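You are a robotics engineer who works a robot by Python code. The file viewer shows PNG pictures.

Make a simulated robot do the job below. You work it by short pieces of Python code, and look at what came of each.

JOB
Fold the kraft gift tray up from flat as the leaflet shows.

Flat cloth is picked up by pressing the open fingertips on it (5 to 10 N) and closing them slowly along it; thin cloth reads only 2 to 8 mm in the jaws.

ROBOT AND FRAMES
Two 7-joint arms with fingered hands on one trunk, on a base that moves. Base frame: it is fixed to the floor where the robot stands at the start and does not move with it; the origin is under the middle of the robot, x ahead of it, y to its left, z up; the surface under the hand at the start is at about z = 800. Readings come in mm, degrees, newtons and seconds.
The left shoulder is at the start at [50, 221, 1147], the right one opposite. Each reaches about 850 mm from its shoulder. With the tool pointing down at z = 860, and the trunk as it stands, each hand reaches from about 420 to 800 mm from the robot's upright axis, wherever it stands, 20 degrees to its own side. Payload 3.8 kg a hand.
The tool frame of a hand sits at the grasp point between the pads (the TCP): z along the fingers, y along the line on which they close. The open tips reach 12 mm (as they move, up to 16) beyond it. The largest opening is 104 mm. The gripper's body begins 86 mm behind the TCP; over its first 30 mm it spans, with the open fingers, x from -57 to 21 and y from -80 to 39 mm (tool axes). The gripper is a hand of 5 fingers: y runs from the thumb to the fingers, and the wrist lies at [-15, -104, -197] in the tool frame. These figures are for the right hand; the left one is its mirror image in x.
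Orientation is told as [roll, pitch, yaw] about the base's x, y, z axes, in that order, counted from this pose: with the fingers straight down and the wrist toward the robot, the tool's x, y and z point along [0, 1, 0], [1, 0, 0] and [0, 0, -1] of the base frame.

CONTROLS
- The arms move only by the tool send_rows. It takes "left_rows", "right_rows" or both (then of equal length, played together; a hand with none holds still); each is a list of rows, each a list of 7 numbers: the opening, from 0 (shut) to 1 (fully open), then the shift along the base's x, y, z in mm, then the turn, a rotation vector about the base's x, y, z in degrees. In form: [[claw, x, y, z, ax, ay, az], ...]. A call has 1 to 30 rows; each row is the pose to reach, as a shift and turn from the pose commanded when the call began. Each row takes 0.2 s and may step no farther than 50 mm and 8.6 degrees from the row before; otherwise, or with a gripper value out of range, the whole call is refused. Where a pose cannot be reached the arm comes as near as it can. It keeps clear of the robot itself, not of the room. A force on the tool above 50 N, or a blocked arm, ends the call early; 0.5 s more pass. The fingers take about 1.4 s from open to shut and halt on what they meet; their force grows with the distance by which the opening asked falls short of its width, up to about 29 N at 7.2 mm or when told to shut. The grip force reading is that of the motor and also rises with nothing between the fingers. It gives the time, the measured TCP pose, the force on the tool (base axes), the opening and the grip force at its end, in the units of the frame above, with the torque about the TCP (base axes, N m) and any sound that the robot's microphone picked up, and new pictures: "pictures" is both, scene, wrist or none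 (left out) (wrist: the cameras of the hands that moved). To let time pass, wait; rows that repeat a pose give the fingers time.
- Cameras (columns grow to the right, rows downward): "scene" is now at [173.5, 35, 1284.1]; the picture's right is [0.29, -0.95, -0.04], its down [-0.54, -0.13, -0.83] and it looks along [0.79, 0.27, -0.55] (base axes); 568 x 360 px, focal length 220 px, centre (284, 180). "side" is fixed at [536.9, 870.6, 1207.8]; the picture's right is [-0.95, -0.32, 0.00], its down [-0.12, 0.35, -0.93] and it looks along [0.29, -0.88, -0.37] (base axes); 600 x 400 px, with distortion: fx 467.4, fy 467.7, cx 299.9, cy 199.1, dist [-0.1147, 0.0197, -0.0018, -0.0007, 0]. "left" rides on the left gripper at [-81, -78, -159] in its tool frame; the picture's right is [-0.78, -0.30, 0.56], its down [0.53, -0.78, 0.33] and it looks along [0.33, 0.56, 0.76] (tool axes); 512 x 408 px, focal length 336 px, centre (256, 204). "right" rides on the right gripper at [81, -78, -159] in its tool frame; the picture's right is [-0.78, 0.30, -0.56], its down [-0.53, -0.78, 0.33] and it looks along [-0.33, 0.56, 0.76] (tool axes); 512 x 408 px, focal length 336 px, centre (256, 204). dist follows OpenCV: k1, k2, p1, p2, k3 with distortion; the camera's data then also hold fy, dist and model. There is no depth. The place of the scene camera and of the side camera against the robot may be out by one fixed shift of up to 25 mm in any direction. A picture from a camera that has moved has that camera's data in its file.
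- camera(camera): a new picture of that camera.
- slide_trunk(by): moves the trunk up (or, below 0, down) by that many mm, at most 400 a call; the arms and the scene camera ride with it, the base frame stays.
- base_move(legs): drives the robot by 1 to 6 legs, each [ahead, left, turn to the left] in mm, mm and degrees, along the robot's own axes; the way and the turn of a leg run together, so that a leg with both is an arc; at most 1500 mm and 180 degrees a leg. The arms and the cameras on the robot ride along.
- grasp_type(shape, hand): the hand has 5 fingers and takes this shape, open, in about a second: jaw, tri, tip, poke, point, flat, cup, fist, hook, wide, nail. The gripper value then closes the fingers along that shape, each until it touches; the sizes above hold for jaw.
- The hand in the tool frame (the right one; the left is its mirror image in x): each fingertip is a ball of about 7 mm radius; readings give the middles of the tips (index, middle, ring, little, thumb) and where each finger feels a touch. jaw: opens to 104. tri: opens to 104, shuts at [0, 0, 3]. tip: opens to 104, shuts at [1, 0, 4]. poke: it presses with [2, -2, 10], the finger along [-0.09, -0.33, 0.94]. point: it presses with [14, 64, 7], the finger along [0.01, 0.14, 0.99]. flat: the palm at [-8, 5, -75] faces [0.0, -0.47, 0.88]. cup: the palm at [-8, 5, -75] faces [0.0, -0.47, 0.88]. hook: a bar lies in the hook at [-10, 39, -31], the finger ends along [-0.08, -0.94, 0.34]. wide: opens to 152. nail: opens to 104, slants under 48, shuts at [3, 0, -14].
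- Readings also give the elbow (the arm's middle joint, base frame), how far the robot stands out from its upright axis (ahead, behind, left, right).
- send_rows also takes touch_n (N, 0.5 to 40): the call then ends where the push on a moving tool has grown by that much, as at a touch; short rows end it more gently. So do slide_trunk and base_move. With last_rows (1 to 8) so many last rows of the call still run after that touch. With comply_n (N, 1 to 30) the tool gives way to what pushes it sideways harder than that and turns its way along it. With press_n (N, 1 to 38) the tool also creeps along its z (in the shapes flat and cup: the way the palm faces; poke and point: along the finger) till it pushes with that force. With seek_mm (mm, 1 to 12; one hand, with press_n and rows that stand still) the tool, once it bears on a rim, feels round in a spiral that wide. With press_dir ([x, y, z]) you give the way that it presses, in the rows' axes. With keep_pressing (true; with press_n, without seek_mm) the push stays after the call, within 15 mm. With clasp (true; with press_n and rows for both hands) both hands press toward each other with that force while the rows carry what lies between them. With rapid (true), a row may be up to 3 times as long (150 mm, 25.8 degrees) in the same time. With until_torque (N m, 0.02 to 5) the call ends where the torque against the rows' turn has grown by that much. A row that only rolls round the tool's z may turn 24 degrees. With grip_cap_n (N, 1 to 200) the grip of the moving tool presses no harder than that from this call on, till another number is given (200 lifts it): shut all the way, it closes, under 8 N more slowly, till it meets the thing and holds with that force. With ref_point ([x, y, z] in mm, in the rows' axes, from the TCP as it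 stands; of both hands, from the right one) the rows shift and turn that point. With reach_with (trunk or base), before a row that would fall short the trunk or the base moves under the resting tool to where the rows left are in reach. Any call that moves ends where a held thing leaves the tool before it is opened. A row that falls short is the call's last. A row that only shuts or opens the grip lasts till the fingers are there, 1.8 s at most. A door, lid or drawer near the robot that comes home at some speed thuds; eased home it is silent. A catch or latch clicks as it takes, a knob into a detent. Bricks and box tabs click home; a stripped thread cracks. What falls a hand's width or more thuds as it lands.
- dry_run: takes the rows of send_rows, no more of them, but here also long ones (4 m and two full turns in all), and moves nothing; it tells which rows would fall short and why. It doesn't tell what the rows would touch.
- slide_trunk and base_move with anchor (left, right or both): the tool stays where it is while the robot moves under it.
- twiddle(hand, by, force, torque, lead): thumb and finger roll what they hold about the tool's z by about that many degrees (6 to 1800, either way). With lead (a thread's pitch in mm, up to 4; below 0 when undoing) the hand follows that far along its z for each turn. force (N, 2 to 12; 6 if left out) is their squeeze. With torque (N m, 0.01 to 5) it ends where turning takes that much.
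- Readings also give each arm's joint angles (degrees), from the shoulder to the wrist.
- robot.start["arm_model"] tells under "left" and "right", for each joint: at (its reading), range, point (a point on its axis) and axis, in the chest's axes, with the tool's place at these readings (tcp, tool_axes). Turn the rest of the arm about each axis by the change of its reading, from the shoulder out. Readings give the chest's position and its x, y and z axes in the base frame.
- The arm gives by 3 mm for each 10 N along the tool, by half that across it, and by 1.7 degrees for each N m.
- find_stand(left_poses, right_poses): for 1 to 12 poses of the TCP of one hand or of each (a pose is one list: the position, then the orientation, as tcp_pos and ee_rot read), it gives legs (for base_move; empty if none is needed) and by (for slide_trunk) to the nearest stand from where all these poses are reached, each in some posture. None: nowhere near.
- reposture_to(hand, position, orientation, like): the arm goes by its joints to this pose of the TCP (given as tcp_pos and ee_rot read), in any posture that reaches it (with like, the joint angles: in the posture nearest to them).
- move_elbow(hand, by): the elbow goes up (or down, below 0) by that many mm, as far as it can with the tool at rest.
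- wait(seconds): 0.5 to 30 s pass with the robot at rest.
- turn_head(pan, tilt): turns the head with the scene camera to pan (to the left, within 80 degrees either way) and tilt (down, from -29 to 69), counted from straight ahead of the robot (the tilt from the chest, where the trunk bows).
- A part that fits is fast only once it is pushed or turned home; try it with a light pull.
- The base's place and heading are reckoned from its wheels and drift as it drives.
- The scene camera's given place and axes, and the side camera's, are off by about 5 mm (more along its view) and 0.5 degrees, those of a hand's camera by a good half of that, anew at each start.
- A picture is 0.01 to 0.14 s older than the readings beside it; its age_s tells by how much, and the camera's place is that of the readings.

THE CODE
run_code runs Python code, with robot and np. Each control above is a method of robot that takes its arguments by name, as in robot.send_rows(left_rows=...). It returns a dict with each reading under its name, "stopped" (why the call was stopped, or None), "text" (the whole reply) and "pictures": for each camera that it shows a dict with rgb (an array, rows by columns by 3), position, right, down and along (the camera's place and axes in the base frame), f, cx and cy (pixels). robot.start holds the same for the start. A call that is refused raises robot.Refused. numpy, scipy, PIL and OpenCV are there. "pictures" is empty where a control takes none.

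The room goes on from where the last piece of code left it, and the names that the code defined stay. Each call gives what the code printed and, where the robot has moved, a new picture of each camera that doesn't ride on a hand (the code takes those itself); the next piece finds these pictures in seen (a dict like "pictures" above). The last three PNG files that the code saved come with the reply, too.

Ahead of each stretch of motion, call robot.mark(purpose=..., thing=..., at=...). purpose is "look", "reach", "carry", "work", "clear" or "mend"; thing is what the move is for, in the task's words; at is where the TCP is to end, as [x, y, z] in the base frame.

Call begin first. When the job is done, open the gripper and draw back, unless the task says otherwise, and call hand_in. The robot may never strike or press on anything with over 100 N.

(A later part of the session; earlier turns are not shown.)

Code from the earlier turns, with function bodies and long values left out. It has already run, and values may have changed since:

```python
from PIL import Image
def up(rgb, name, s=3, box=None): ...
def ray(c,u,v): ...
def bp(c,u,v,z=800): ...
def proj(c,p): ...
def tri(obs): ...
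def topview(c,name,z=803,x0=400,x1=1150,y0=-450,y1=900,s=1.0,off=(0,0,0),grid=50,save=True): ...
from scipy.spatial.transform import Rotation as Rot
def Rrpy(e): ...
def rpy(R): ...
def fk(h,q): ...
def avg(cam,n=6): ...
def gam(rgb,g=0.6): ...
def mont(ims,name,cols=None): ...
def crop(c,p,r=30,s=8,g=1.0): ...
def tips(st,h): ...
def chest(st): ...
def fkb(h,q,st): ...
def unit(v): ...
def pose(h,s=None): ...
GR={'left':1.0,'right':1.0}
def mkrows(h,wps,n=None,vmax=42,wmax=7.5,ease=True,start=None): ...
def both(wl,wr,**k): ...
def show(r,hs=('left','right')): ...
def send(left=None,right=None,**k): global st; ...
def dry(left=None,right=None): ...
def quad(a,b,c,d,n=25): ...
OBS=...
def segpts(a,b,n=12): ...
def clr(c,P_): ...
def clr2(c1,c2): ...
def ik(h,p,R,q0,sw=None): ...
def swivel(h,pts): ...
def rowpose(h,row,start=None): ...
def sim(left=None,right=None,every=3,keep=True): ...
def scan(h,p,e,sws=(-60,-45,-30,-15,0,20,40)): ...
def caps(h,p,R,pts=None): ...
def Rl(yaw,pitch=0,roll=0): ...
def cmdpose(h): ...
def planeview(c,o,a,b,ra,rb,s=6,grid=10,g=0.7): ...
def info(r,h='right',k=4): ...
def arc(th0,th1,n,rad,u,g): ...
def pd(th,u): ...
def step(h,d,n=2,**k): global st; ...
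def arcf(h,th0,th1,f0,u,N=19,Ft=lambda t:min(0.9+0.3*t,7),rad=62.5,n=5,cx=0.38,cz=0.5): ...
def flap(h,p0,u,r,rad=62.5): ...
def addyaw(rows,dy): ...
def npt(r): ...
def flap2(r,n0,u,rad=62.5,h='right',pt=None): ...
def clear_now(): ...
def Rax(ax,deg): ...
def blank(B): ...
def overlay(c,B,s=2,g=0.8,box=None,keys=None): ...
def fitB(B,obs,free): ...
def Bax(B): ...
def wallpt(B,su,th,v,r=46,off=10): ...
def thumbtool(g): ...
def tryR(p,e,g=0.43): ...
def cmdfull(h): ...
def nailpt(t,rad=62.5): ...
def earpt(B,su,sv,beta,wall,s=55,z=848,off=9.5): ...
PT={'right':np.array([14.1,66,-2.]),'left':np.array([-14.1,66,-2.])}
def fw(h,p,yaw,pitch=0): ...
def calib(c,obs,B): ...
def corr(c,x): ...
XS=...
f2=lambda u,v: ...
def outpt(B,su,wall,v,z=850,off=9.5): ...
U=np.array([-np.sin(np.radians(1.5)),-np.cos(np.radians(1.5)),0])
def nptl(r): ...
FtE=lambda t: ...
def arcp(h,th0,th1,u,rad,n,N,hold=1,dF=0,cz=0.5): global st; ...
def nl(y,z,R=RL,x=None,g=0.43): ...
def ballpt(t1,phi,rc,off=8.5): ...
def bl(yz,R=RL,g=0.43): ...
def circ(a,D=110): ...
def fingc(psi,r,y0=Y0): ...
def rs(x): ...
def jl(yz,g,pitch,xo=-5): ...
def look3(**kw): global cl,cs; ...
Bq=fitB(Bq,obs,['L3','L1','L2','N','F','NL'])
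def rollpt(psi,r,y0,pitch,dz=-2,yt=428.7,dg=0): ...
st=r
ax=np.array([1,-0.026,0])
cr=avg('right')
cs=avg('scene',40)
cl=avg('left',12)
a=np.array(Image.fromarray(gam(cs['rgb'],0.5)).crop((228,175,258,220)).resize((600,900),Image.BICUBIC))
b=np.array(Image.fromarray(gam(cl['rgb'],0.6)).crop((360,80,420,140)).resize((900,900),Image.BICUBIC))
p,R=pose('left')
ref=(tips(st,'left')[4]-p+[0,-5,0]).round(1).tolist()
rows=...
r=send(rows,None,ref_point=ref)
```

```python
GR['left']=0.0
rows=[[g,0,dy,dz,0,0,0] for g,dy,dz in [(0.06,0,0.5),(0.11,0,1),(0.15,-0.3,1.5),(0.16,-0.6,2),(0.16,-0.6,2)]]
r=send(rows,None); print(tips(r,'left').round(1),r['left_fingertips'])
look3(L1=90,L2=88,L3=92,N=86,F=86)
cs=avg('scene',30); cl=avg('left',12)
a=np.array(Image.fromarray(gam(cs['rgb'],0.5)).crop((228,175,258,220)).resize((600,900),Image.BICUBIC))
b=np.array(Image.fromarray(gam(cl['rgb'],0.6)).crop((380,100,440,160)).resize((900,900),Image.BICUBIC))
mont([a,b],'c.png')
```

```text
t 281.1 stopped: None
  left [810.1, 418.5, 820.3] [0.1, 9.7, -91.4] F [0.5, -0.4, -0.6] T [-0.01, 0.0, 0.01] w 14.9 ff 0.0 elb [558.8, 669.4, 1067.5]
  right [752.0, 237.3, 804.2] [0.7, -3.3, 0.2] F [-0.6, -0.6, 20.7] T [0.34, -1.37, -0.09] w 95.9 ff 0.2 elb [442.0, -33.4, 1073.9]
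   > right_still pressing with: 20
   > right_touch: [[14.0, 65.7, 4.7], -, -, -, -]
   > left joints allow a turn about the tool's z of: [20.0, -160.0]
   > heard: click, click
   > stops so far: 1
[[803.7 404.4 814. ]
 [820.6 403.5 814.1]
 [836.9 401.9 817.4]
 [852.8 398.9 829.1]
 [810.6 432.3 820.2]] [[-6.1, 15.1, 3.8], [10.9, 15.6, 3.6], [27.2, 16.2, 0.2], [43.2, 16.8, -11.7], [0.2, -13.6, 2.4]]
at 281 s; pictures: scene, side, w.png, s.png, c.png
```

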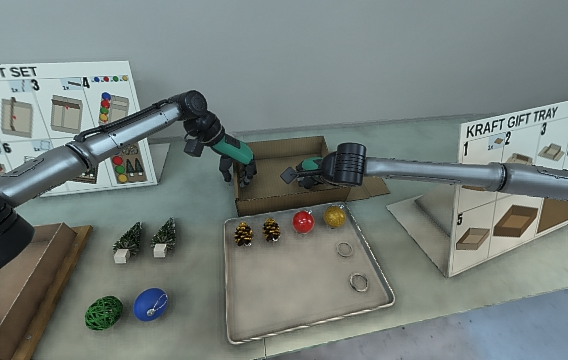

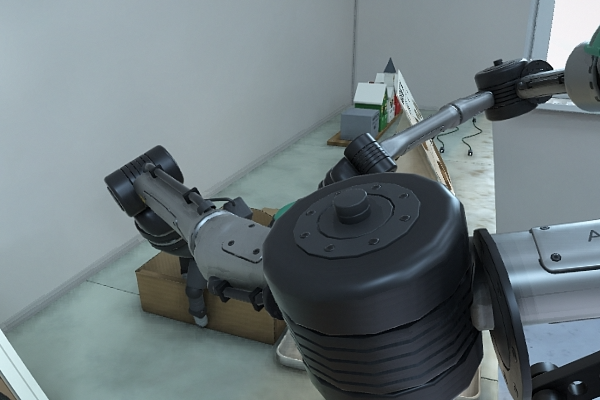

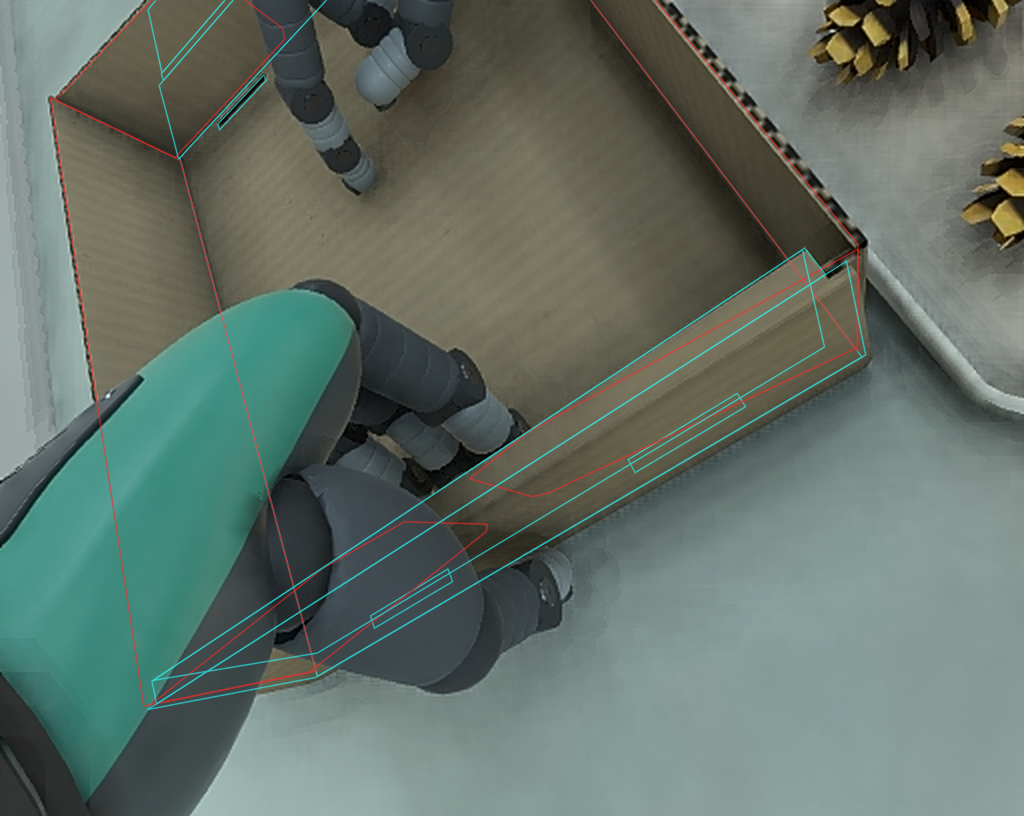

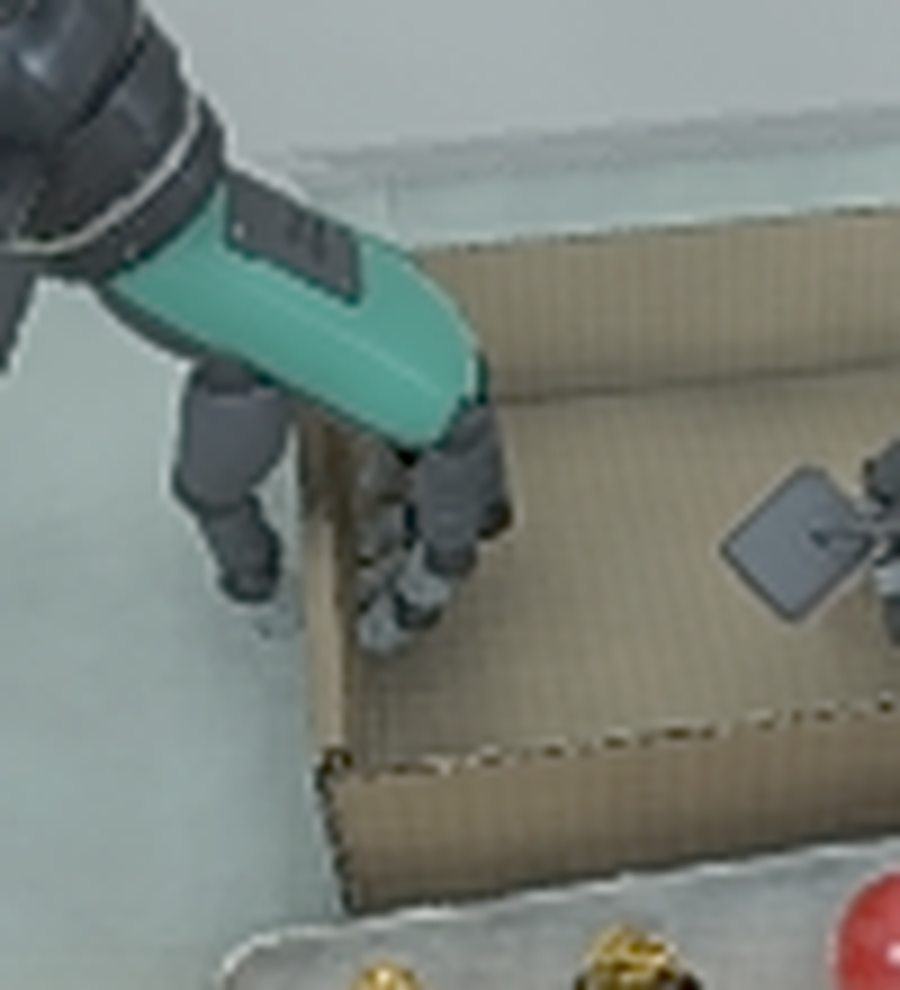

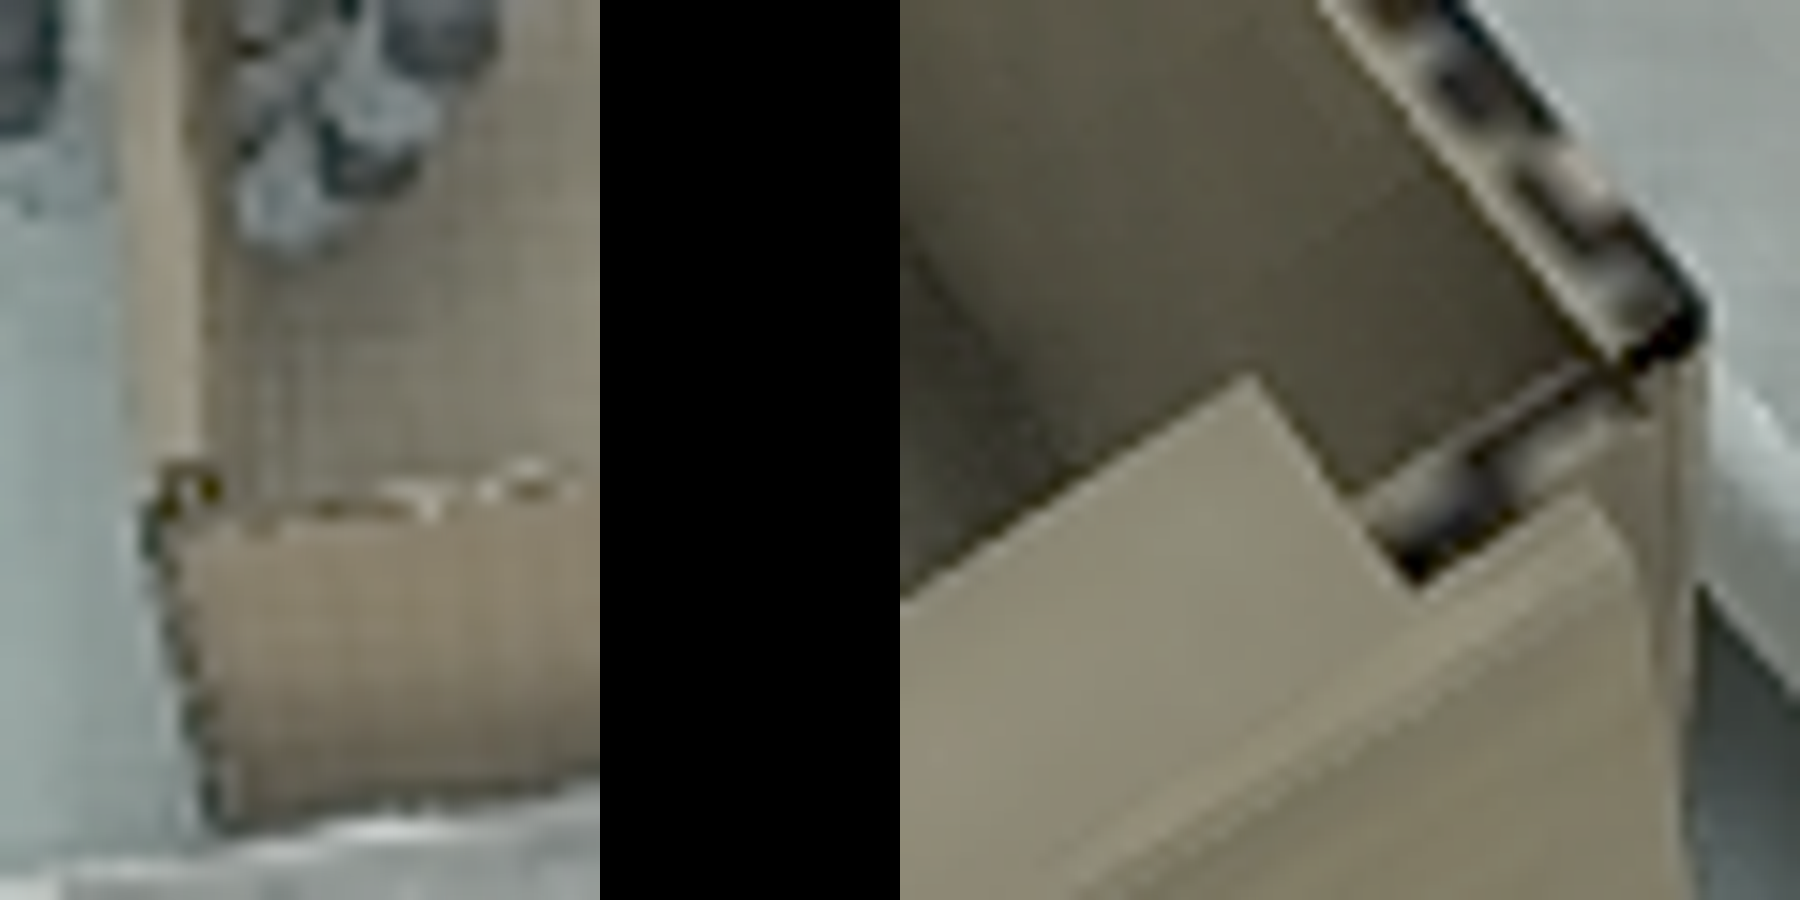

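```python
print(OBS['leaf'] if len(str(OBS['leaf']))<600 else np.shape(OBS['leaf']))
GR['right']=1.0
P=[((760,235,885),(0,0,-10)),((795,185,900),(0,3,-55)),((812,138,860),(0,4.5,-91.5)),((812,138,796.5),(0,4.5,-91.5)),((813,190,857),(0,4.5,-91.5)),((820,150,812),(0,10,-91.5)),((822,240,900),(0,10,-91.5)),((820,315,890),(0,10,-91.5)),((818,285,878),(0,-8,-91.5)),((816,268,850),(0,10,-91.5)),((816,255,818),(0,8,-91.5)),((816,255,818),(0,-8,-91.5))]
pc,Rc=cmdfull('right')
rows=[[1,*(np.array(p)-pc).round(1),*Rot.from_matrix(Rrpy(e)@Rc.T).as_rotvec(degrees=True).round(1)] for p,e in P]
dry(None,rows)
sim(None,rows,every=1)
```

```text
[[ 472.    18.   800. ]
 [ 476.6   18.6  808.1]
 [ 481.2   19.2  816.1]
 ...
 [ 600.   -12.  1020. ]
 [ 600.   -12.  1020. ]
 [ 600.   -12.  1020. ]]
every row is in reach
right fingertips at the last pose, as now bent (base frame): [[828.0, 193.0, 826.0], [806.0, 269.0, 875.0], [792.0, 273.0, 880.0], [780.0, 274.0, 884.0], [832.0, 227.0, 849.0]]
0  r [765. 237. 898.] e0 q[  87.   57.  -88.  116. -137.   74. -103.] (61, 'fore') (151, 'wrist') (104, 'cam', 'cam')
1  r [800. 187. 913.] e0 q[  92.   44.  -88.   97. -130.   99.  -74.] (48, 'fore') (151, 'wrist') (112, 'wrist', 'cam')
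2  r [817. 140. 873.] e0 q[  89.   35.  -88.   74. -124.  107.  -52.] (30, 'elb') (151, 'wrist') (144, 'flange', 'wrist')
3  r [817. 140. 810.] e0 q[  83.   33.  -89.   69. -127.  101.  -51.] (20, 'elb') (151, 'wrist') (115, 'fing', 'wrist')
4  r [818. 192. 870.] e0 q[  89.   28.  -89.   71. -122.  108.  -48.] (28, 'elb') (151, 'wrist') (97, 'flange', 'wrist')
5  r [825. 152. 825.] e0 q[  85.   33.  -88.   68. -122.   99.  -52.] (23, 'elb') (151, 'wrist') (134, 'fing', 'thumb')
6  r [827. 242. 913.] e0 q[  94.   23.  -88.   67. -115.  109.  -47.] (44, 'elb') (151, 'wrist') (68, 'fing', 'thumb')
7  r [825. 317. 903.] e0 q[  94.   11.  -89.   59. -114.  110.  -43.] (83, 'elb') (151, 'wrist') (6, 'fing', 'thumb')
8  r [823. 287. 891.] e0 q[  94.    4.  -99.   51. -120.  115.  -46.] (114, 'elb') (151, 'wrist') (-34, 'wrist', 'wrist')
9  r [821. 270. 863.] e0 q[  90.   19.  -90.   65. -116.  106.  -44.] (48, 'elb') (151, 'wrist') (26, 'fing', 'thumb')
10  r [821. 257. 831.] e0 q[  87.   19.  -91.   63. -119.  104.  -44.] (47, 'elb') (151, 'wrist') (31, 'fing', 'thumb')
11  r [821. 257. 831.] e0 q[  84.    8.  -93.   52. -131.  112.  -46.] (91, 'elb') (151, 'wrist') (-26, 'flange', 'wrist')
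at 281 s; pictures: scene, side
```

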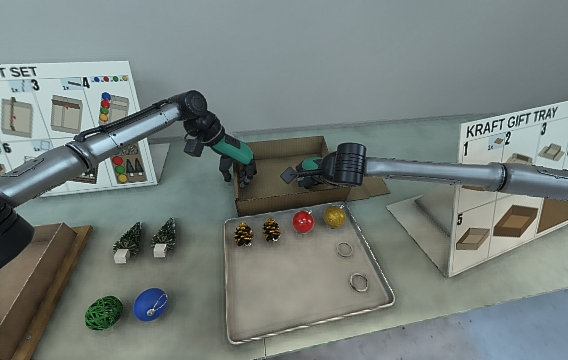

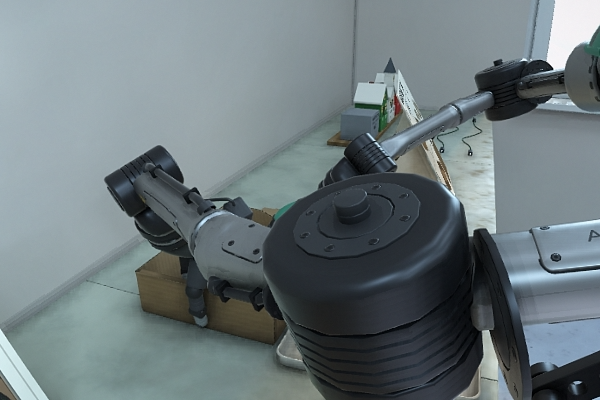

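```python
print(OBS['leaf'].min(0),OBS['leaf'].max(0))
print([ (j['range']) for j in robot.start['arm_model']['right']['joints']] if 'joints' in robot.start['arm_model']['right'] else robot.start['arm_model']['right'])
```

```text
[ 472. -430.  800.] [ 670.   38. 1074.]
{'at': [89.52, 44.19, -53.13, 118.87, -117.01, 105.45, -119.51], 'range': [[-66.0, 170.0], [-23.0, 147.0], [-147.0, 147.0], [2.0, 144.0], [-164.0, 164.0], [-115.0, 115.0], [-172.0, 172.0]], 'point': [[39.7, -152.1, 0.2], [39.7, -221.2, 0.2], [102.5, -282.2, -0.3], [265.7, -407.7, 16.1], [307.7, -329.6, 79.5], [340.3, -142.5, 196.5], [379.3, -142.5, 157.6]], 'axis': [[0.0, -1.0, -0.0001], [-0.0081, 0.0001, -1.0], [0.7171, -0.697, -0.0058], [-0.4118, -0.4303, 0.8033], [0.1463, 0.8388, 0.5244], [-0.6143, 0.4925, -0.6165], [0.7084, 0.0001, -0.7058]], 'slides': [False, False, False, False, False, False, False], 'tcp': [471.5, -127.5, 15.9], 'tool_axes': [[-0.0001, 1.0, 0.0001], [0.99, 0.0001, 0.141], [0.141, 0.0001, -0.99]]}
at 281 s; pictures: none, as the robot has not moved
```

```python
def trial(P,dy=0,dx=0,dsw=0,h='right',other=None,verbose=True):
    q=np.array(st[h+'_joint angles'],float); sw=swivel(h,fkb(h,q,st)[2])+dsw; off=np.array([dx,dy,0.]); out=[]
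    for p,e in P:
        q,er=ik(h,np.array(p,float)-off,Rrpy(e),q,sw); a,R,pts=fkb(h,q,st); c=caps(h,a+off,R,pts+off)
        out.append((round(er),int(q[5]),int(q[3]),clr(c,OBS['leaf'])[0],(pts[3]+off).round().astype(int).tolist(),round(swivel(h,pts))))
    print('dy',dy,'dx',dx,'dsw',dsw,'| err',[o[0] for o in out],'j6',[o[1] for o in out],'j4',[o[2] for o in out],'clr',[o[3] for o in out],'elb',out[3][4],'sw',out[3][5])
for dy,dx,dsw in [(0,0,0),(0,0,10),(0,0,20),(0,0,-15),(60,0,0),(110,0,0),(110,0,15)]: trial(P,dy,dx,dsw)
print(pose('right'),st['right_elbow'])
```

```text
dy 0 dx 0 dsw 0 | err [0, 0, 0, 0, 0, 0, 0, 0, 0, 0, 0, 0] j6 [73, 97, 104, 98, 105, 96, 106, 107, 114, 103, 101, 110] j4 [114, 96, 74, 69, 72, 69, 69, 61, 54, 66, 64, 54] clr [57, 43, 27, 20, 26, 23, 38, 71, 98, 40, 39, 80] elb [525, 61, 1075] sw -2
dy 0 dx 0 dsw 10 | err [0, 0, 0, 0, 0, 0, 0, 0, 0, 0, 0, 0] j6 [68, 91, 99, 93, 100, 91, 101, 102, 112, 98, 96, 106] j4 [114, 96, 74, 69, 72, 69, 69, 61, 54, 66, 64, 54] clr [64, 57, 35, 26, 35, 27, 52, 81, 102, 49, 45, 84] elb [532, 63, 1101] sw 8
dy 0 dx 0 dsw 20 | err [0, 0, 0, 0, 0, 0, 0, 0, 0, 0, 0, 0] j6 [62, 84, 93, 88, 95, 86, 96, 97, 108, 93, 91, 103] j4 [114, 96, 74, 69, 72, 69, 69, 61, 54, 66, 64, 54] clr [75, 76, 50, 34, 51, 36, 72, 96, 113, 65, 57, 91] elb [539, 69, 1126] sw 18
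dy 0 dx 0 dsw -15 | err [0, 0, 0, 0, 0, 0, 0, 0, 1, 0, 0, 0] j6 [81, 104, 111, 104, 112, 102, 113, 113, 114, 109, 107, 114] j4 [114, 96, 74, 69, 72, 69, 69, 61, 54, 66, 64, 54] clr [52, 36, 19, 14, 18, 15, 30, 69, 97, 38, 38, 82] elb [514, 67, 1038] sw -17
dy 60 dx 0 dsw 0 | err [0, 0, 0, 0, 0, 0, 0, 0, 0, 0, 0, 0] j6 [68, 93, 101, 95, 103, 93, 105, 106, 114, 102, 99, 109] j4 [115, 97, 74, 69, 74, 68, 72, 68, 63, 71, 69, 61] clr [82, 68, 53, 47, 53, 49, 62, 85, 105, 63, 62, 93] elb [508, 94, 1075] sw -2
dy 110 dx 0 dsw 0 | err [0, 0, 0, 0, 0, 0, 0, 0, 0, 0, 0, 0] j6 [64, 89, 98, 92, 101, 91, 103, 105, 114, 100, 98, 107] j4 [113, 96, 72, 67, 73, 66, 73, 71, 68, 73, 70, 65] clr [104, 91, 78, 75, 80, 77, 88, 105, 120, 88, 87, 111] elb [495, 127, 1075] sw -2
dy 110 dx 0 dsw 15 | err [0, 0, 0, 0, 0, 0, 0, 0, 0, 0, 0, 0] j6 [55, 80, 91, 85, 93, 84, 95, 97, 107, 92, 90, 101] j4 [113, 96, 72, 67, 73, 66, 73, 71, 68, 73, 70, 65] clr [111, 104, 86, 82, 93, 81, 107, 122, 131, 101, 96, 118] elb [505, 129, 1112] sw 13
(array([752. , 237.3, 804.2]), array([[-0. ,  1. ,  0.1],
       [ 1. ,  0. ,  0. ],
       [ 0. ,  0.1, -1. ]])) [442.0, -33.4, 1073.9]
at 281 s; pictures: none, as the robot has not moved
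```

```python
pc,Rc=cmdfull('right'); print(pc,rpy(Rc))
GR['right']=1.0
n=9
rr=mkrows('right',[(np.array([753,237,835.]),Rrpy([0,-1,0]),1.0),(np.array([768,228,890.]),Rrpy([0,0,-16]),1.0)],n=n,start=(pc,Rc))
lr=[[0.0,0,0,0,0,0,0]]*4+[[0.0,dx,dy,0,0,0,0] for dx,dy in [(1.5,1),(4.5,2.5),(8,4),(11,5.5),(12,6)]]
sim(lr,rr); dry(lr,rr)
robot.mark(purpose='carry',thing='gift tray (slide it left, clear of the leaflet)',at=[821,529,820])
r=send(lr,rr,grip_cap_n=10)
cs=avg('scene',8); up(gam(cs['rgb'],0.7),'s.png',4.5,box=(120,100,420,260))
```

```text
[747.1 234.9 790.8] [ 0.1 -0.6  0.4]
2  l [810. 418. 820.] e0 q[ 81.  11. -79.  51.  95. -70. -57.] r [757. 239. 843.] e0 q[  79.   59.  -88.  116. -143.   62. -109.] (49, 'fore') (150, 'wrist') (99, 'fing', 'fing')
5  l [815. 421. 820.] e0 q[ 81.  10. -78.  49.  95. -70. -59.] r [766. 236. 885.] e0 q[  85.   58.  -88.  116. -139.   70. -106.] (57, 'fore') (146, 'wrist') (111, 'cam', 'cam')
8  l [822. 424. 820.] e0 q[ 81.   9. -78.  46.  96. -70. -61.] r [773. 230. 903.] e0 q[  88.   55.  -88.  114. -136.   78.  -99.] (60, 'fore') (139, 'wrist') (112, 'cam', 'cam')
every row is in reach
left fingertips at the last pose, as now bent (base frame): [[814.0, 411.0, 814.0], [831.0, 409.0, 813.0], [848.0, 408.0, 817.0], [863.0, 405.0, 829.0], [821.0, 439.0, 819.0]]
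right fingertips at the last pose, as now bent (base frame): [[831.0, 224.0, 890.0], [759.0, 220.0, 949.0], [752.0, 207.0, 954.0], [749.0, 195.0, 958.0], [803.0, 235.0, 917.0]]
t 284.1 stopped: None
  left [819.9, 424.8, 819.6] [-0.2, 9.7, -91.5] F [-0.3, -0.3, 0.3] T [0.01, 0.03, -0.02] w 4.9 ff 10.5 elb [556.4, 661.0, 1067.2]
  right [767.5, 227.2, 891.8] [0.1, 0.7, -16.2] F [-0.1, 0.0, -0.3] T [0.0, -0.03, -0.03] w 95.9 ff 0.1 elb [464.0, -21.8, 1097.6]
   > left_touch: [[-7.1, 5.1, 4.7], [10.9, 4.3, 3.7], [27.8, 3.8, 1.0], [43.1, 1.0, -11.8], [0.5, -6.3, 1.2]]
   > left joints allow a turn about the tool's z of: [10.0, -160.0]
   > right joints allow a turn about the tool's z of: [300.0, -50.0]
   > stops so far: 1
at 284 s; pictures: scene, side, s.png
```

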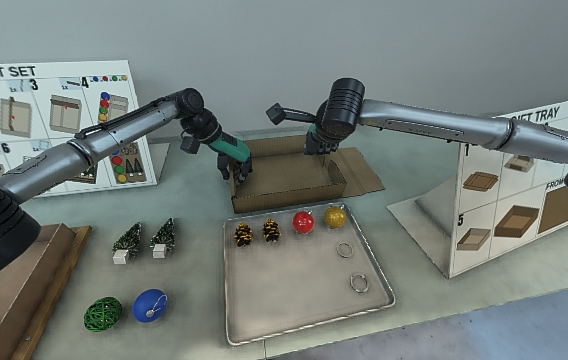

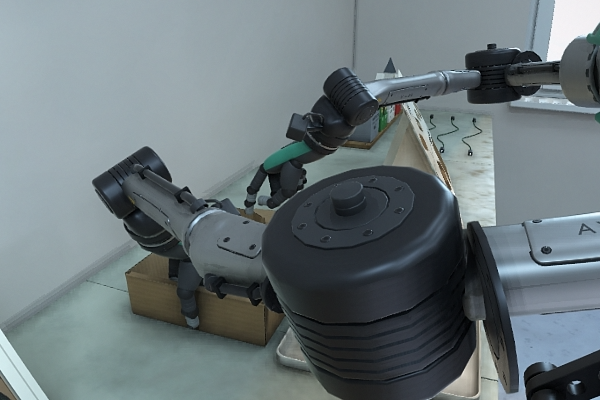

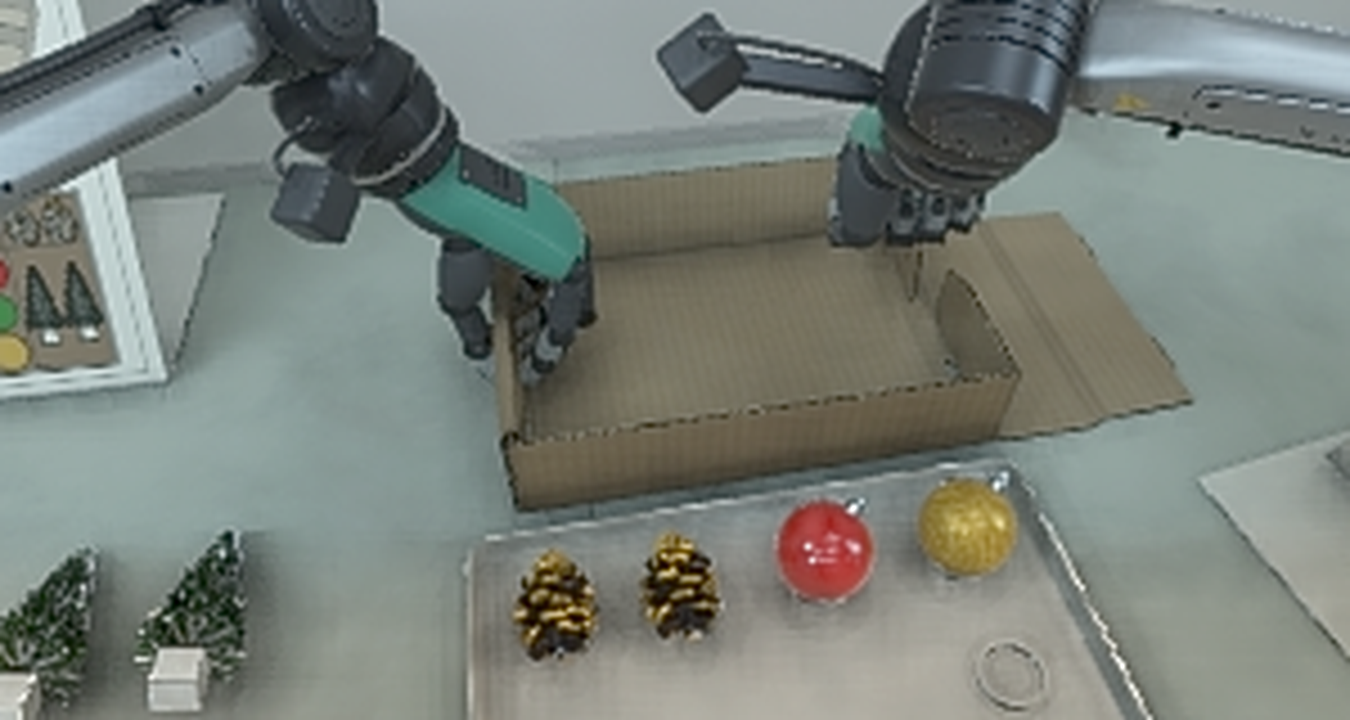

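```python
robot.mark(purpose='carry',thing='gift tray (slide it left, clear of the leaflet)',at=[819,525,820])
st=r=robot.base_move(legs=[[0,100,0]]); show(r); print(r['robot x, y, heading'])
cs=avg('scene',8); up(gam(cs['rgb'],0.7),'s.png',4,box=(130,90,480,280))
cl=avg('left'); cr=avg('right')
Bq=dict(Bq); Bq.update(x=819,y=386.5,L1=89,L2=90,L3=90,NL=90,FL=90,N=86,F=86)
Image.fromarray(overlay(cl,Bq,2)).save('w.png'); Image.fromarray(overlay(cr,Bq,2)).save('r.png')
```

```text
t 285.6 stopped: None
  left [819.2, 527.0, 819.3] [-0.2, 9.6, -91.5] F [-0.8, 0.5, -0.6] T [-0.02, -0.01, -0.01] w 3.7 ff 9.3 elb [558.5, 767.3, 1066.0]
  right [768.0, 329.5, 891.0] [-0.3, 0.8, -16.2] F [-0.1, 0.3, -0.3] T [-0.02, 0.0, 0.02] w 95.9 ff 0.1 elb [463.5, 79.9, 1100.3]
   > left_touch: [[-6.1, 5.2, 6.0], [10.9, 4.0, 5.0], [28.3, 3.4, 0.9], [43.2, 0.9, -10.7], [0.2, -4.9, 1.6]]
   > stops so far: 1
[224.9, 522.7, 0.2]
at 286 s; pictures: scene, side, s.png, w.png, r.png
```

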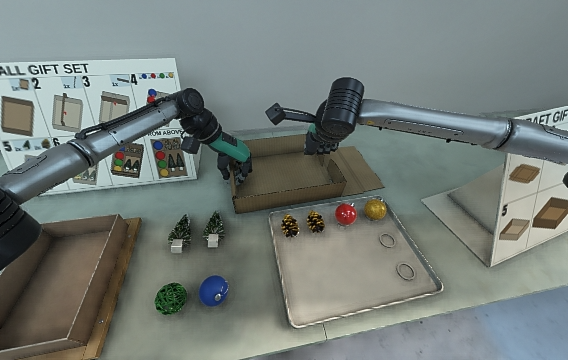

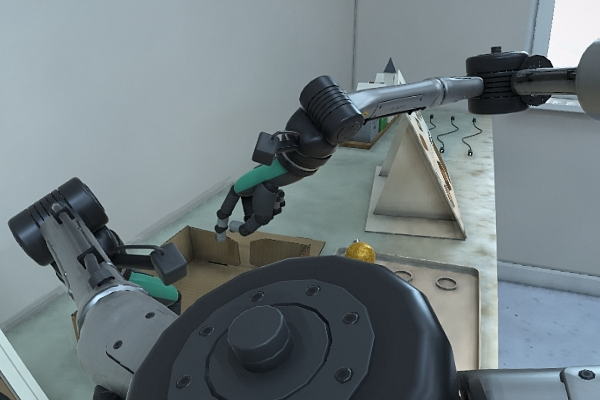

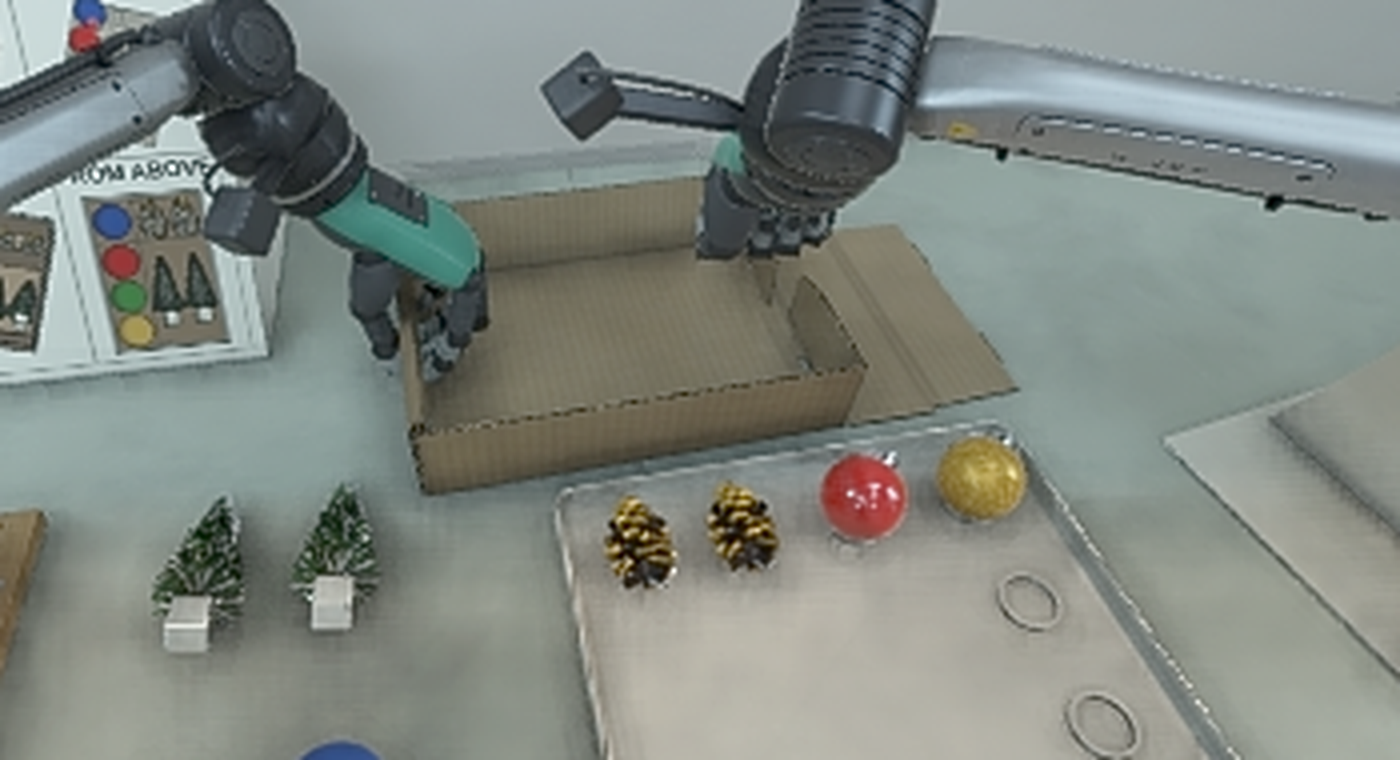

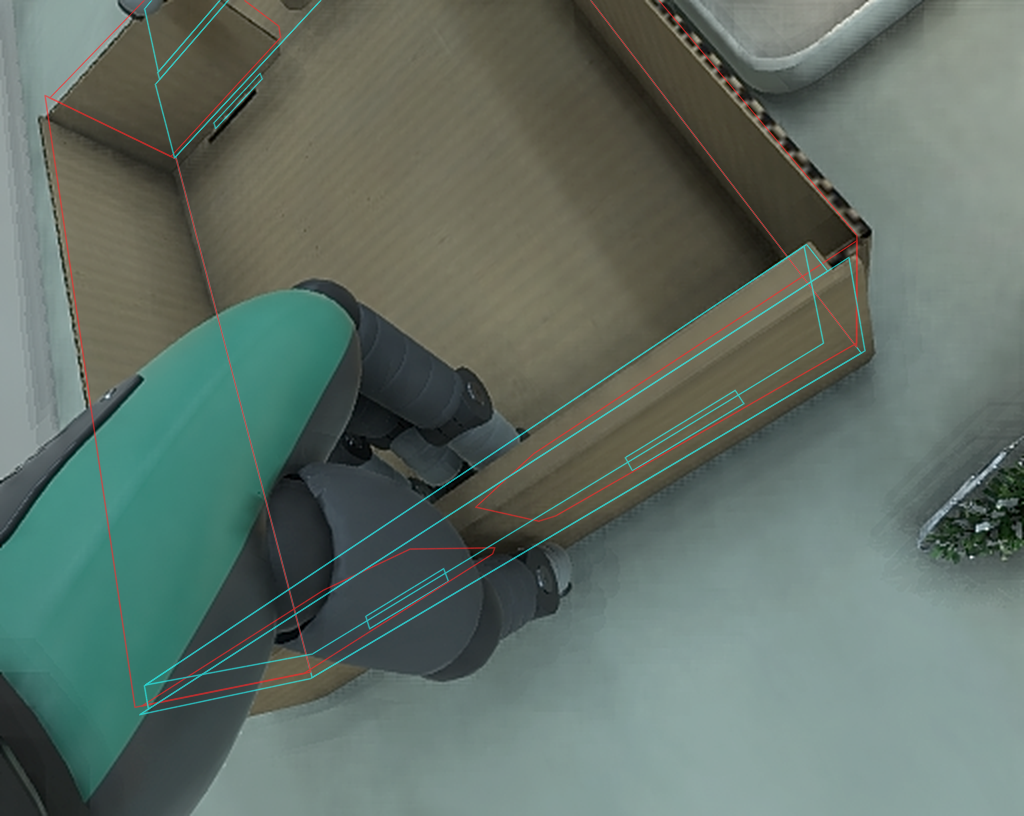

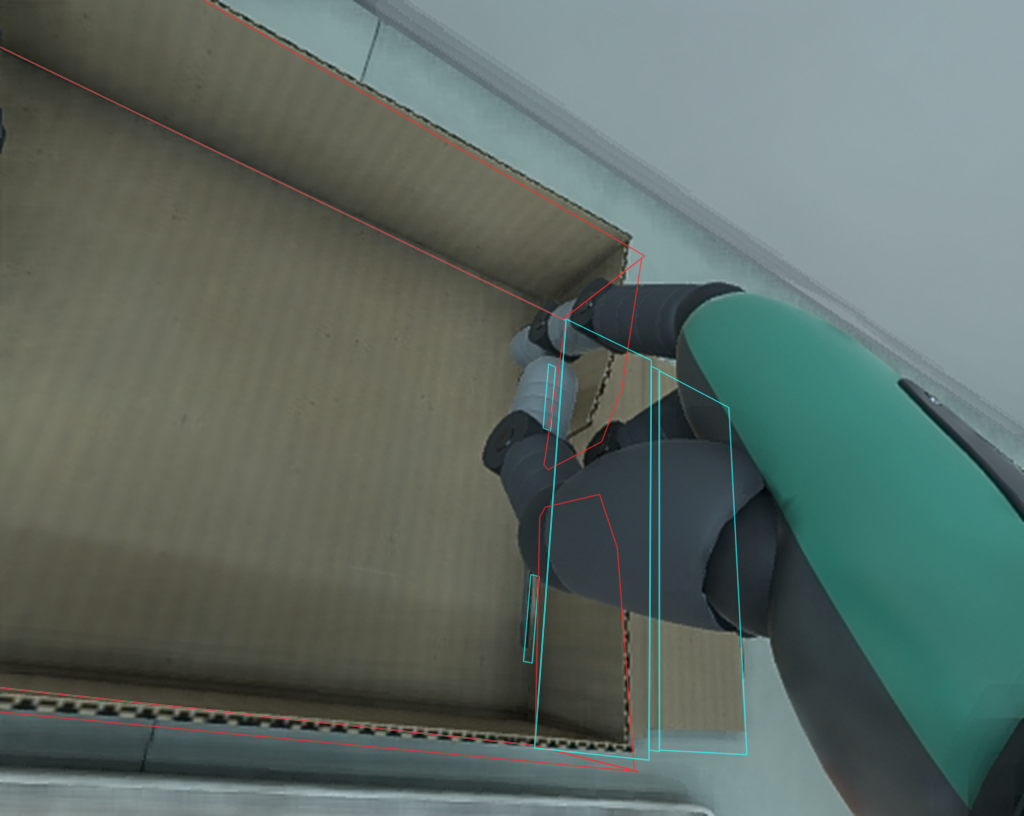

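```python
obs=[(cr,'F',3,630/2,238/2),(cr,'N',3,630/2,748/2),(cr,'R3',3,745/2,738/2),(cl,'F',3,43/2,119/2),(cl,'F',0,175/2,172/2),(cl,'N',2,866/2,233/2),(cl,'L1',0,872/2,354/2),(cl,'L1',1,312/2,700/2),(cr,'N',(2,3),5,703/2),(cr,'F',(2,3),215/2,2/2)]
Bq=fitB(Bq,obs,['x','y','yaw','N','F'])
Image.fromarray(overlay(cl,Bq,2)).save('w.png'); Image.fromarray(overlay(cr,Bq,2)).save('r.png')
cd=avg('side'); cdc=corr(cd,XS); Image.fromarray(overlay(cdc,Bq,7,box=(160,200,340,290))).save('d.png')
M=blank(Bq); print(M['R3'].round(1),M['R1'].round(1),M['L1'].round(1))
```

```text
{'x': 821.6, 'y': 390.7, 'yaw': -0.1, 'N': 86.2, 'F': 84.8, 'FR': 97, 'FL': 90, 'NR': 97, 'NL': 90, 'L1': 89, 'L2': 90, 'L3': 90} res [ 1.8 -0.2  2.6  1.1 -0.9 -2.1 -2.4 -1.4 -1.6  1.5  0.1  3.2  0.4 -0.2  2.7 -1.6 -0.1  0.2]
[[721.2 180.4 801.5]
 [921.2 180.  801.5]
 [918.6 119.5 801.5]
 [723.6 119.9 801.5]] [[716.9 250.4 801.5]
 [925.9 250.  801.5]
 [925.7 186.5 801.5]
 [716.7 186.9 801.5]] [[717.3 531.4 801.5]
 [926.3 531.  801.5]
 [926.3 532.1 865. ]
 [717.3 532.5 865. ]]
at 286 s; pictures: w.png, r.png, d.png
```

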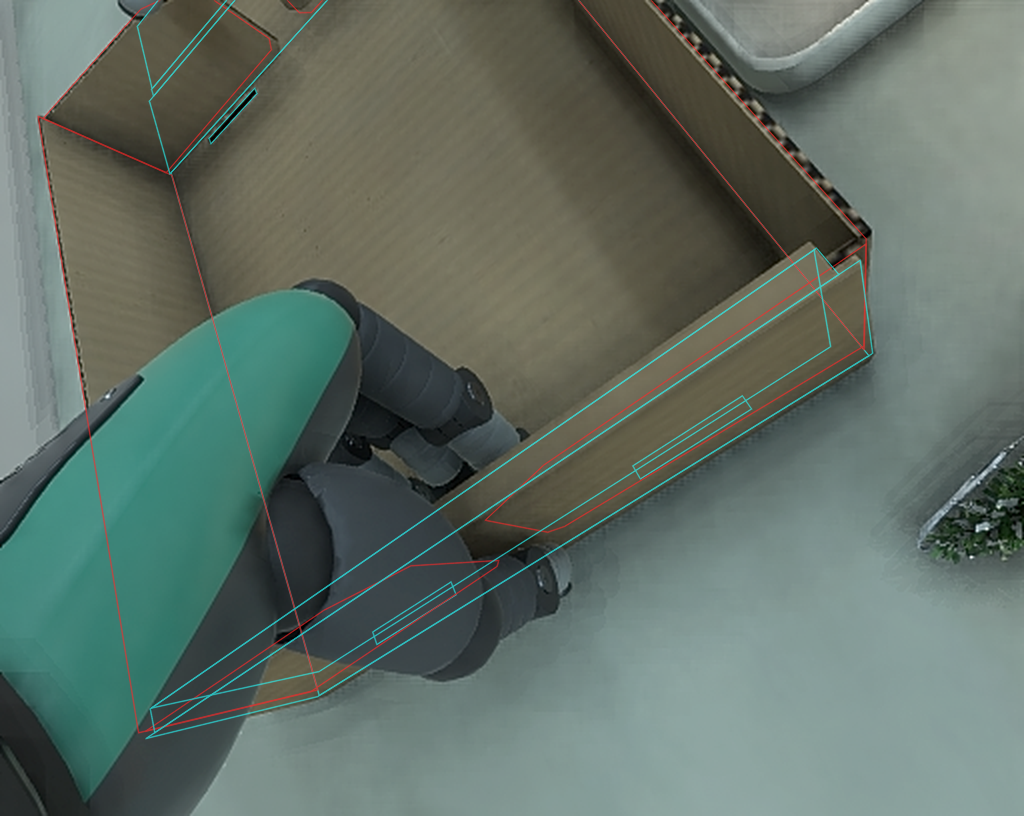

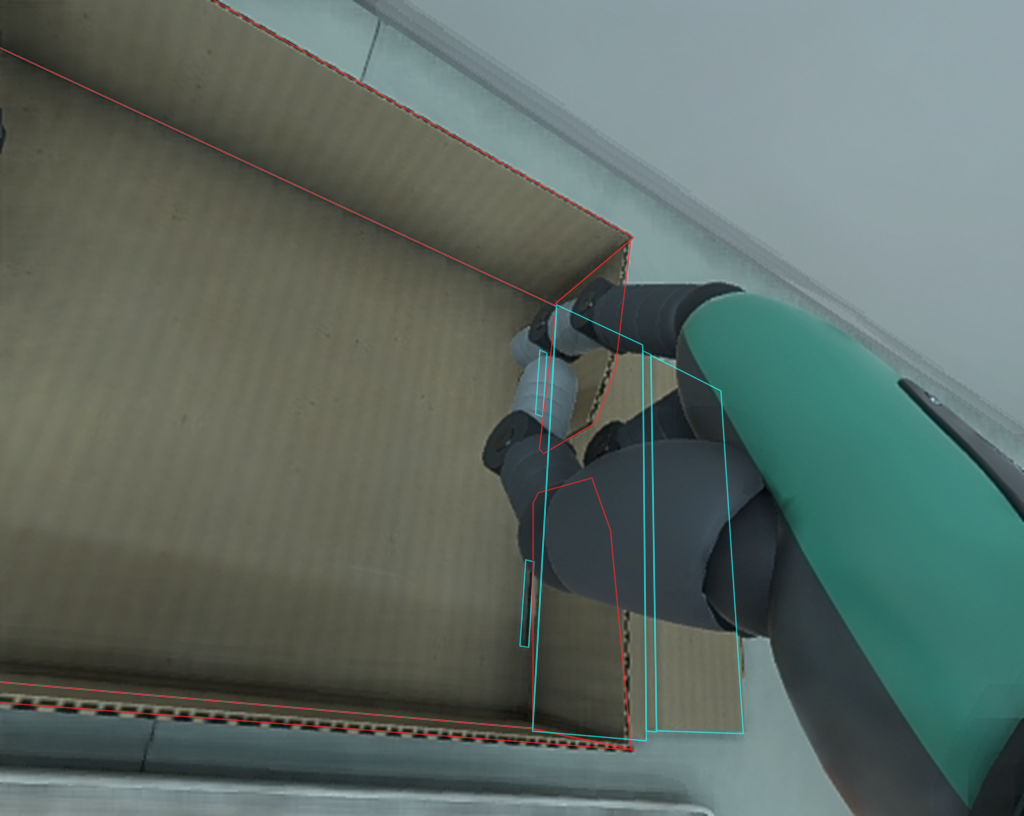

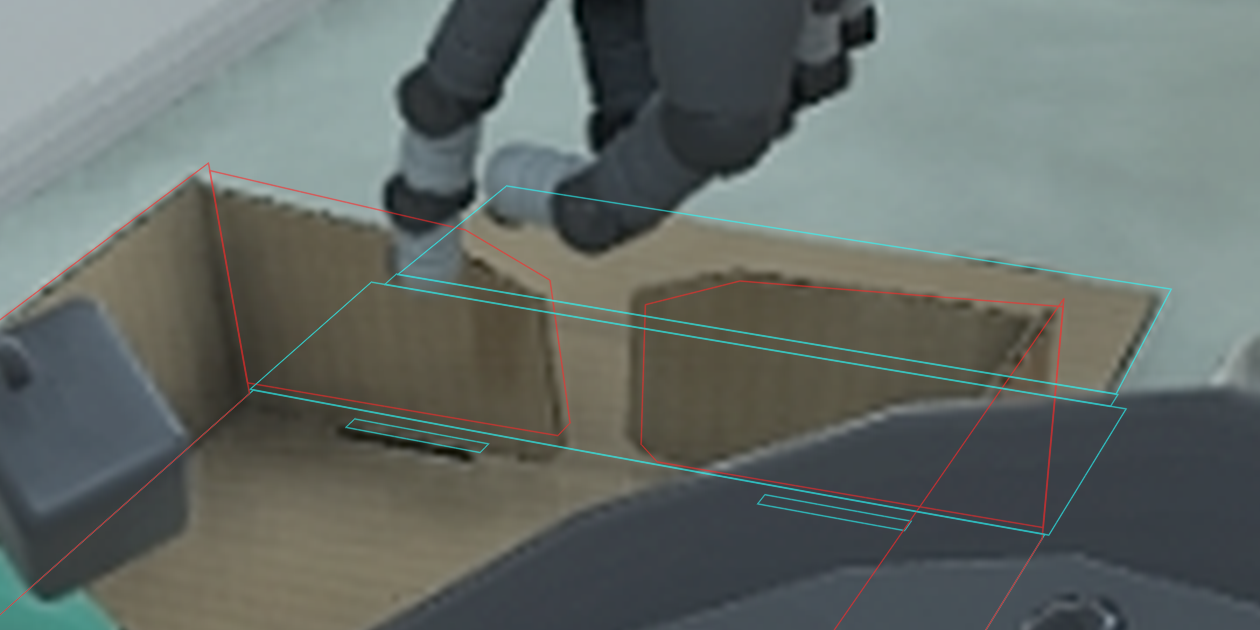

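```python
UR=np.array([np.sin(np.radians(0.2)),np.cos(np.radians(0.2)),0])
RR=Rrpy([0,4.5,-90.2])
wp=[fw('right',np.array([850,288,858.]),-28,2),fw('right',np.array([855,262,853.]),-35,3),fw('right',np.array([857,234,854.]),-43,3),fw('right',np.array([857,212,882.]),-55,4),(np.array([812,175,885.]),Rrpy([0,4.5,-76]),1.0),(np.array([820,142,858.]),RR,1.0)]
rr=mkrows('right',wp,vmax=20,wmax=6,start=cmdpose('right')); n=len(rr); print(n)
pcr=cmdpose('right'); print([ (pcr[0]+np.array(x[1:4])+Rot.from_rotvec(x[4:],degrees=True).as_matrix()@pcr[1]@PT['right']).round().tolist() for x in rr])
GR['left']=0.0
l2=mkrows('left',[(np.array([819,526,824.]),Rrpy([0,9,-91]),0.4),(np.array([819,521,826.]),Rrpy([0,8,-90.2]),1.0)],n=8,start=cmdpose('left'))
lr=[[0,0,0,0,0,0,0]]*(n-8)+l2
sim(lr,rr,every=2); dry(lr,rr)
```

```text
16
[[836.0, 320.0, 887.0], [842.0, 310.0, 873.0], [848.0, 293.0, 860.0], [853.0, 274.0, 854.0], [856.0, 252.0, 853.0], [857.0, 233.0, 854.0], [858.0, 223.0, 868.0], [857.0, 213.0, 882.0], [854.0, 197.0, 882.0], [851.0, 174.0, 882.0], [847.0, 148.0, 882.0], [844.0, 124.0, 882.0], [840.0, 106.0, 880.0], [837.0, 90.0, 870.0], [835.0, 79.0, 859.0], [834.0, 76.0, 855.0]]
1  l [819. 527. 819.] e0 q[ 81.  10. -78.  47.  95. -71. -60.] r [777. 322. 872.] e0 q[  81.   53.  -82.  109. -137.   80.  -99.] (82, 'elb') (62, 'thumb') (106, 'cam', 'cam')
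3  l [819. 527. 819.] e0 q[ 81.  10. -78.  47.  95. -71. -60.] r [791. 298. 855.] e0 q[  80.   51.  -82.  102. -137.   83.  -93.] (77, 'elb') (62, 'thumb') (108, 'flange', 'cam')
5  l [819. 527. 819.] e0 q[ 81.  10. -78.  47.  95. -71. -60.] r [801. 270. 856.] e0 q[  80.   50.  -82.   98. -136.   87.  -87.] (76, 'elb') (62, 'thumb') (124, 'flange', 'cam')
7  l [819. 527. 819.] e0 q[ 81.  10. -78.  47.  95. -71. -60.] r [809. 260. 885.] e0 q[  85.   47.  -82.   93. -132.   94.  -81.] (76, 'elb') (62, 'thumb') (146, 'flange', 'cam')
9  l [819. 528. 822.] e0 q[ 81.  10. -78.  48.  95. -70. -60.] r [811. 229. 885.] e0 q[  85.   47.  -81.   89. -131.   97.  -76.] (77, 'elb') (63, 'thumb') (183, 'flange', 'cam')
11  l [818. 528. 824.] e0 q[ 81.  11. -78.  50.  95. -70. -59.] r [813. 185. 885.] e0 q[  84.   49.  -80.   84. -130.   98.  -73.] (79, 'elb') (65, 'thumb') (223, 'fing', 'thumb')
13  l [818. 525. 826.] e0 q[ 81.  11. -78.  50.  96. -70. -58.] r [818. 155. 873.] e0 q[  84.   47.  -80.   76. -129.  100.  -69.] (76, 'elb') (67, 'thumb') (239, 'fing', 'wrist')
15  l [818. 523. 826.] e0 q[ 81.  11. -78.  50.  96. -69. -58.] r [822. 144. 858.] e0 q[  83.   45.  -80.   71. -129.   99.  -66.] (74, 'elb') (68, 'thumb') (236, 'fing', 'wrist')
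every row is in reach
left fingertips at the last pose, as now bent (base frame): [[813.0, 513.0, 820.0], [830.0, 512.0, 821.0], [847.0, 512.0, 825.0], [862.0, 513.0, 837.0], [819.0, 532.0, 825.0]]
right fingertips at the last pose, as now bent (base frame): [[834.0, 80.0, 853.0], [810.0, 145.0, 916.0], [795.0, 147.0, 922.0], [783.0, 147.0, 926.0], [837.0, 109.0, 883.0]]
at 286 s; pictures: scene, side
```

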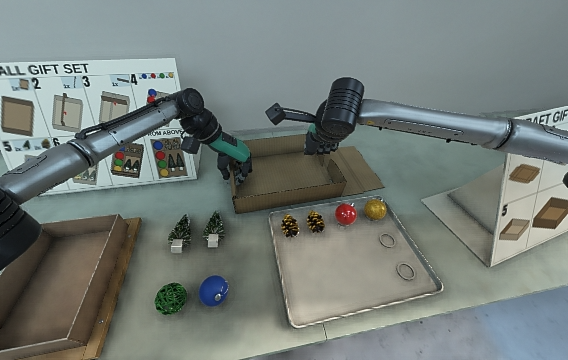

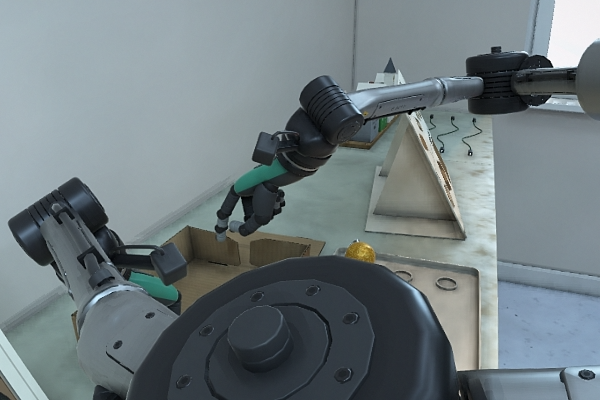

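```python
robot.mark(purpose='reach',thing='right end flap of the gift tray (squaring the far-right ear on the way)',at=[820,142,858])
r=send(lr,rr,grip_cap_n=200); print(tips(r,'left').round(1))
cl=avg('left'); cr=avg('right'); cs=avg('scene',8)
Bq.update(FR=85,NR=92)
Image.fromarray(overlay(cl,Bq,2)).save('w.png'); Image.fromarray(overlay(cr,Bq,2)).save('r.png'); up(gam(cs['rgb'],0.7),'s.png',5,box=(190,90,440,230))
```

```text
t 289.9 stopped: None
  left [819.4, 520.7, 827.3] [-0.2, 8.1, -90.5] F [0.3, 0.2, -0.4] T [-0.02, -0.02, -0.02] w 98.5 ff 0.0 elb [555.8, 770.0, 1069.8]
  right [819.7, 141.6, 857.1] [-0.1, 4.4, -90.1] F [0.5, -0.8, 0.4] T [-0.02, 0.01, 0.0] w 95.9 ff 0.0 elb [495.5, 114.8, 1085.4]
   > left joints allow a turn about the tool's z of: [20.0, -160.0]
   > right joints allow a turn about the tool's z of: [40.0, -100.0]
   > stops so far: 1
[[812.7 463.6 816.4]
 [830.7 462.9 815.3]
 [846.5 461.8 819.5]
 [862.5 465.2 835.9]
 [819.5 579.5 833.4]]
at 290 s; pictures: scene, side, w.png, r.png, s.png
```

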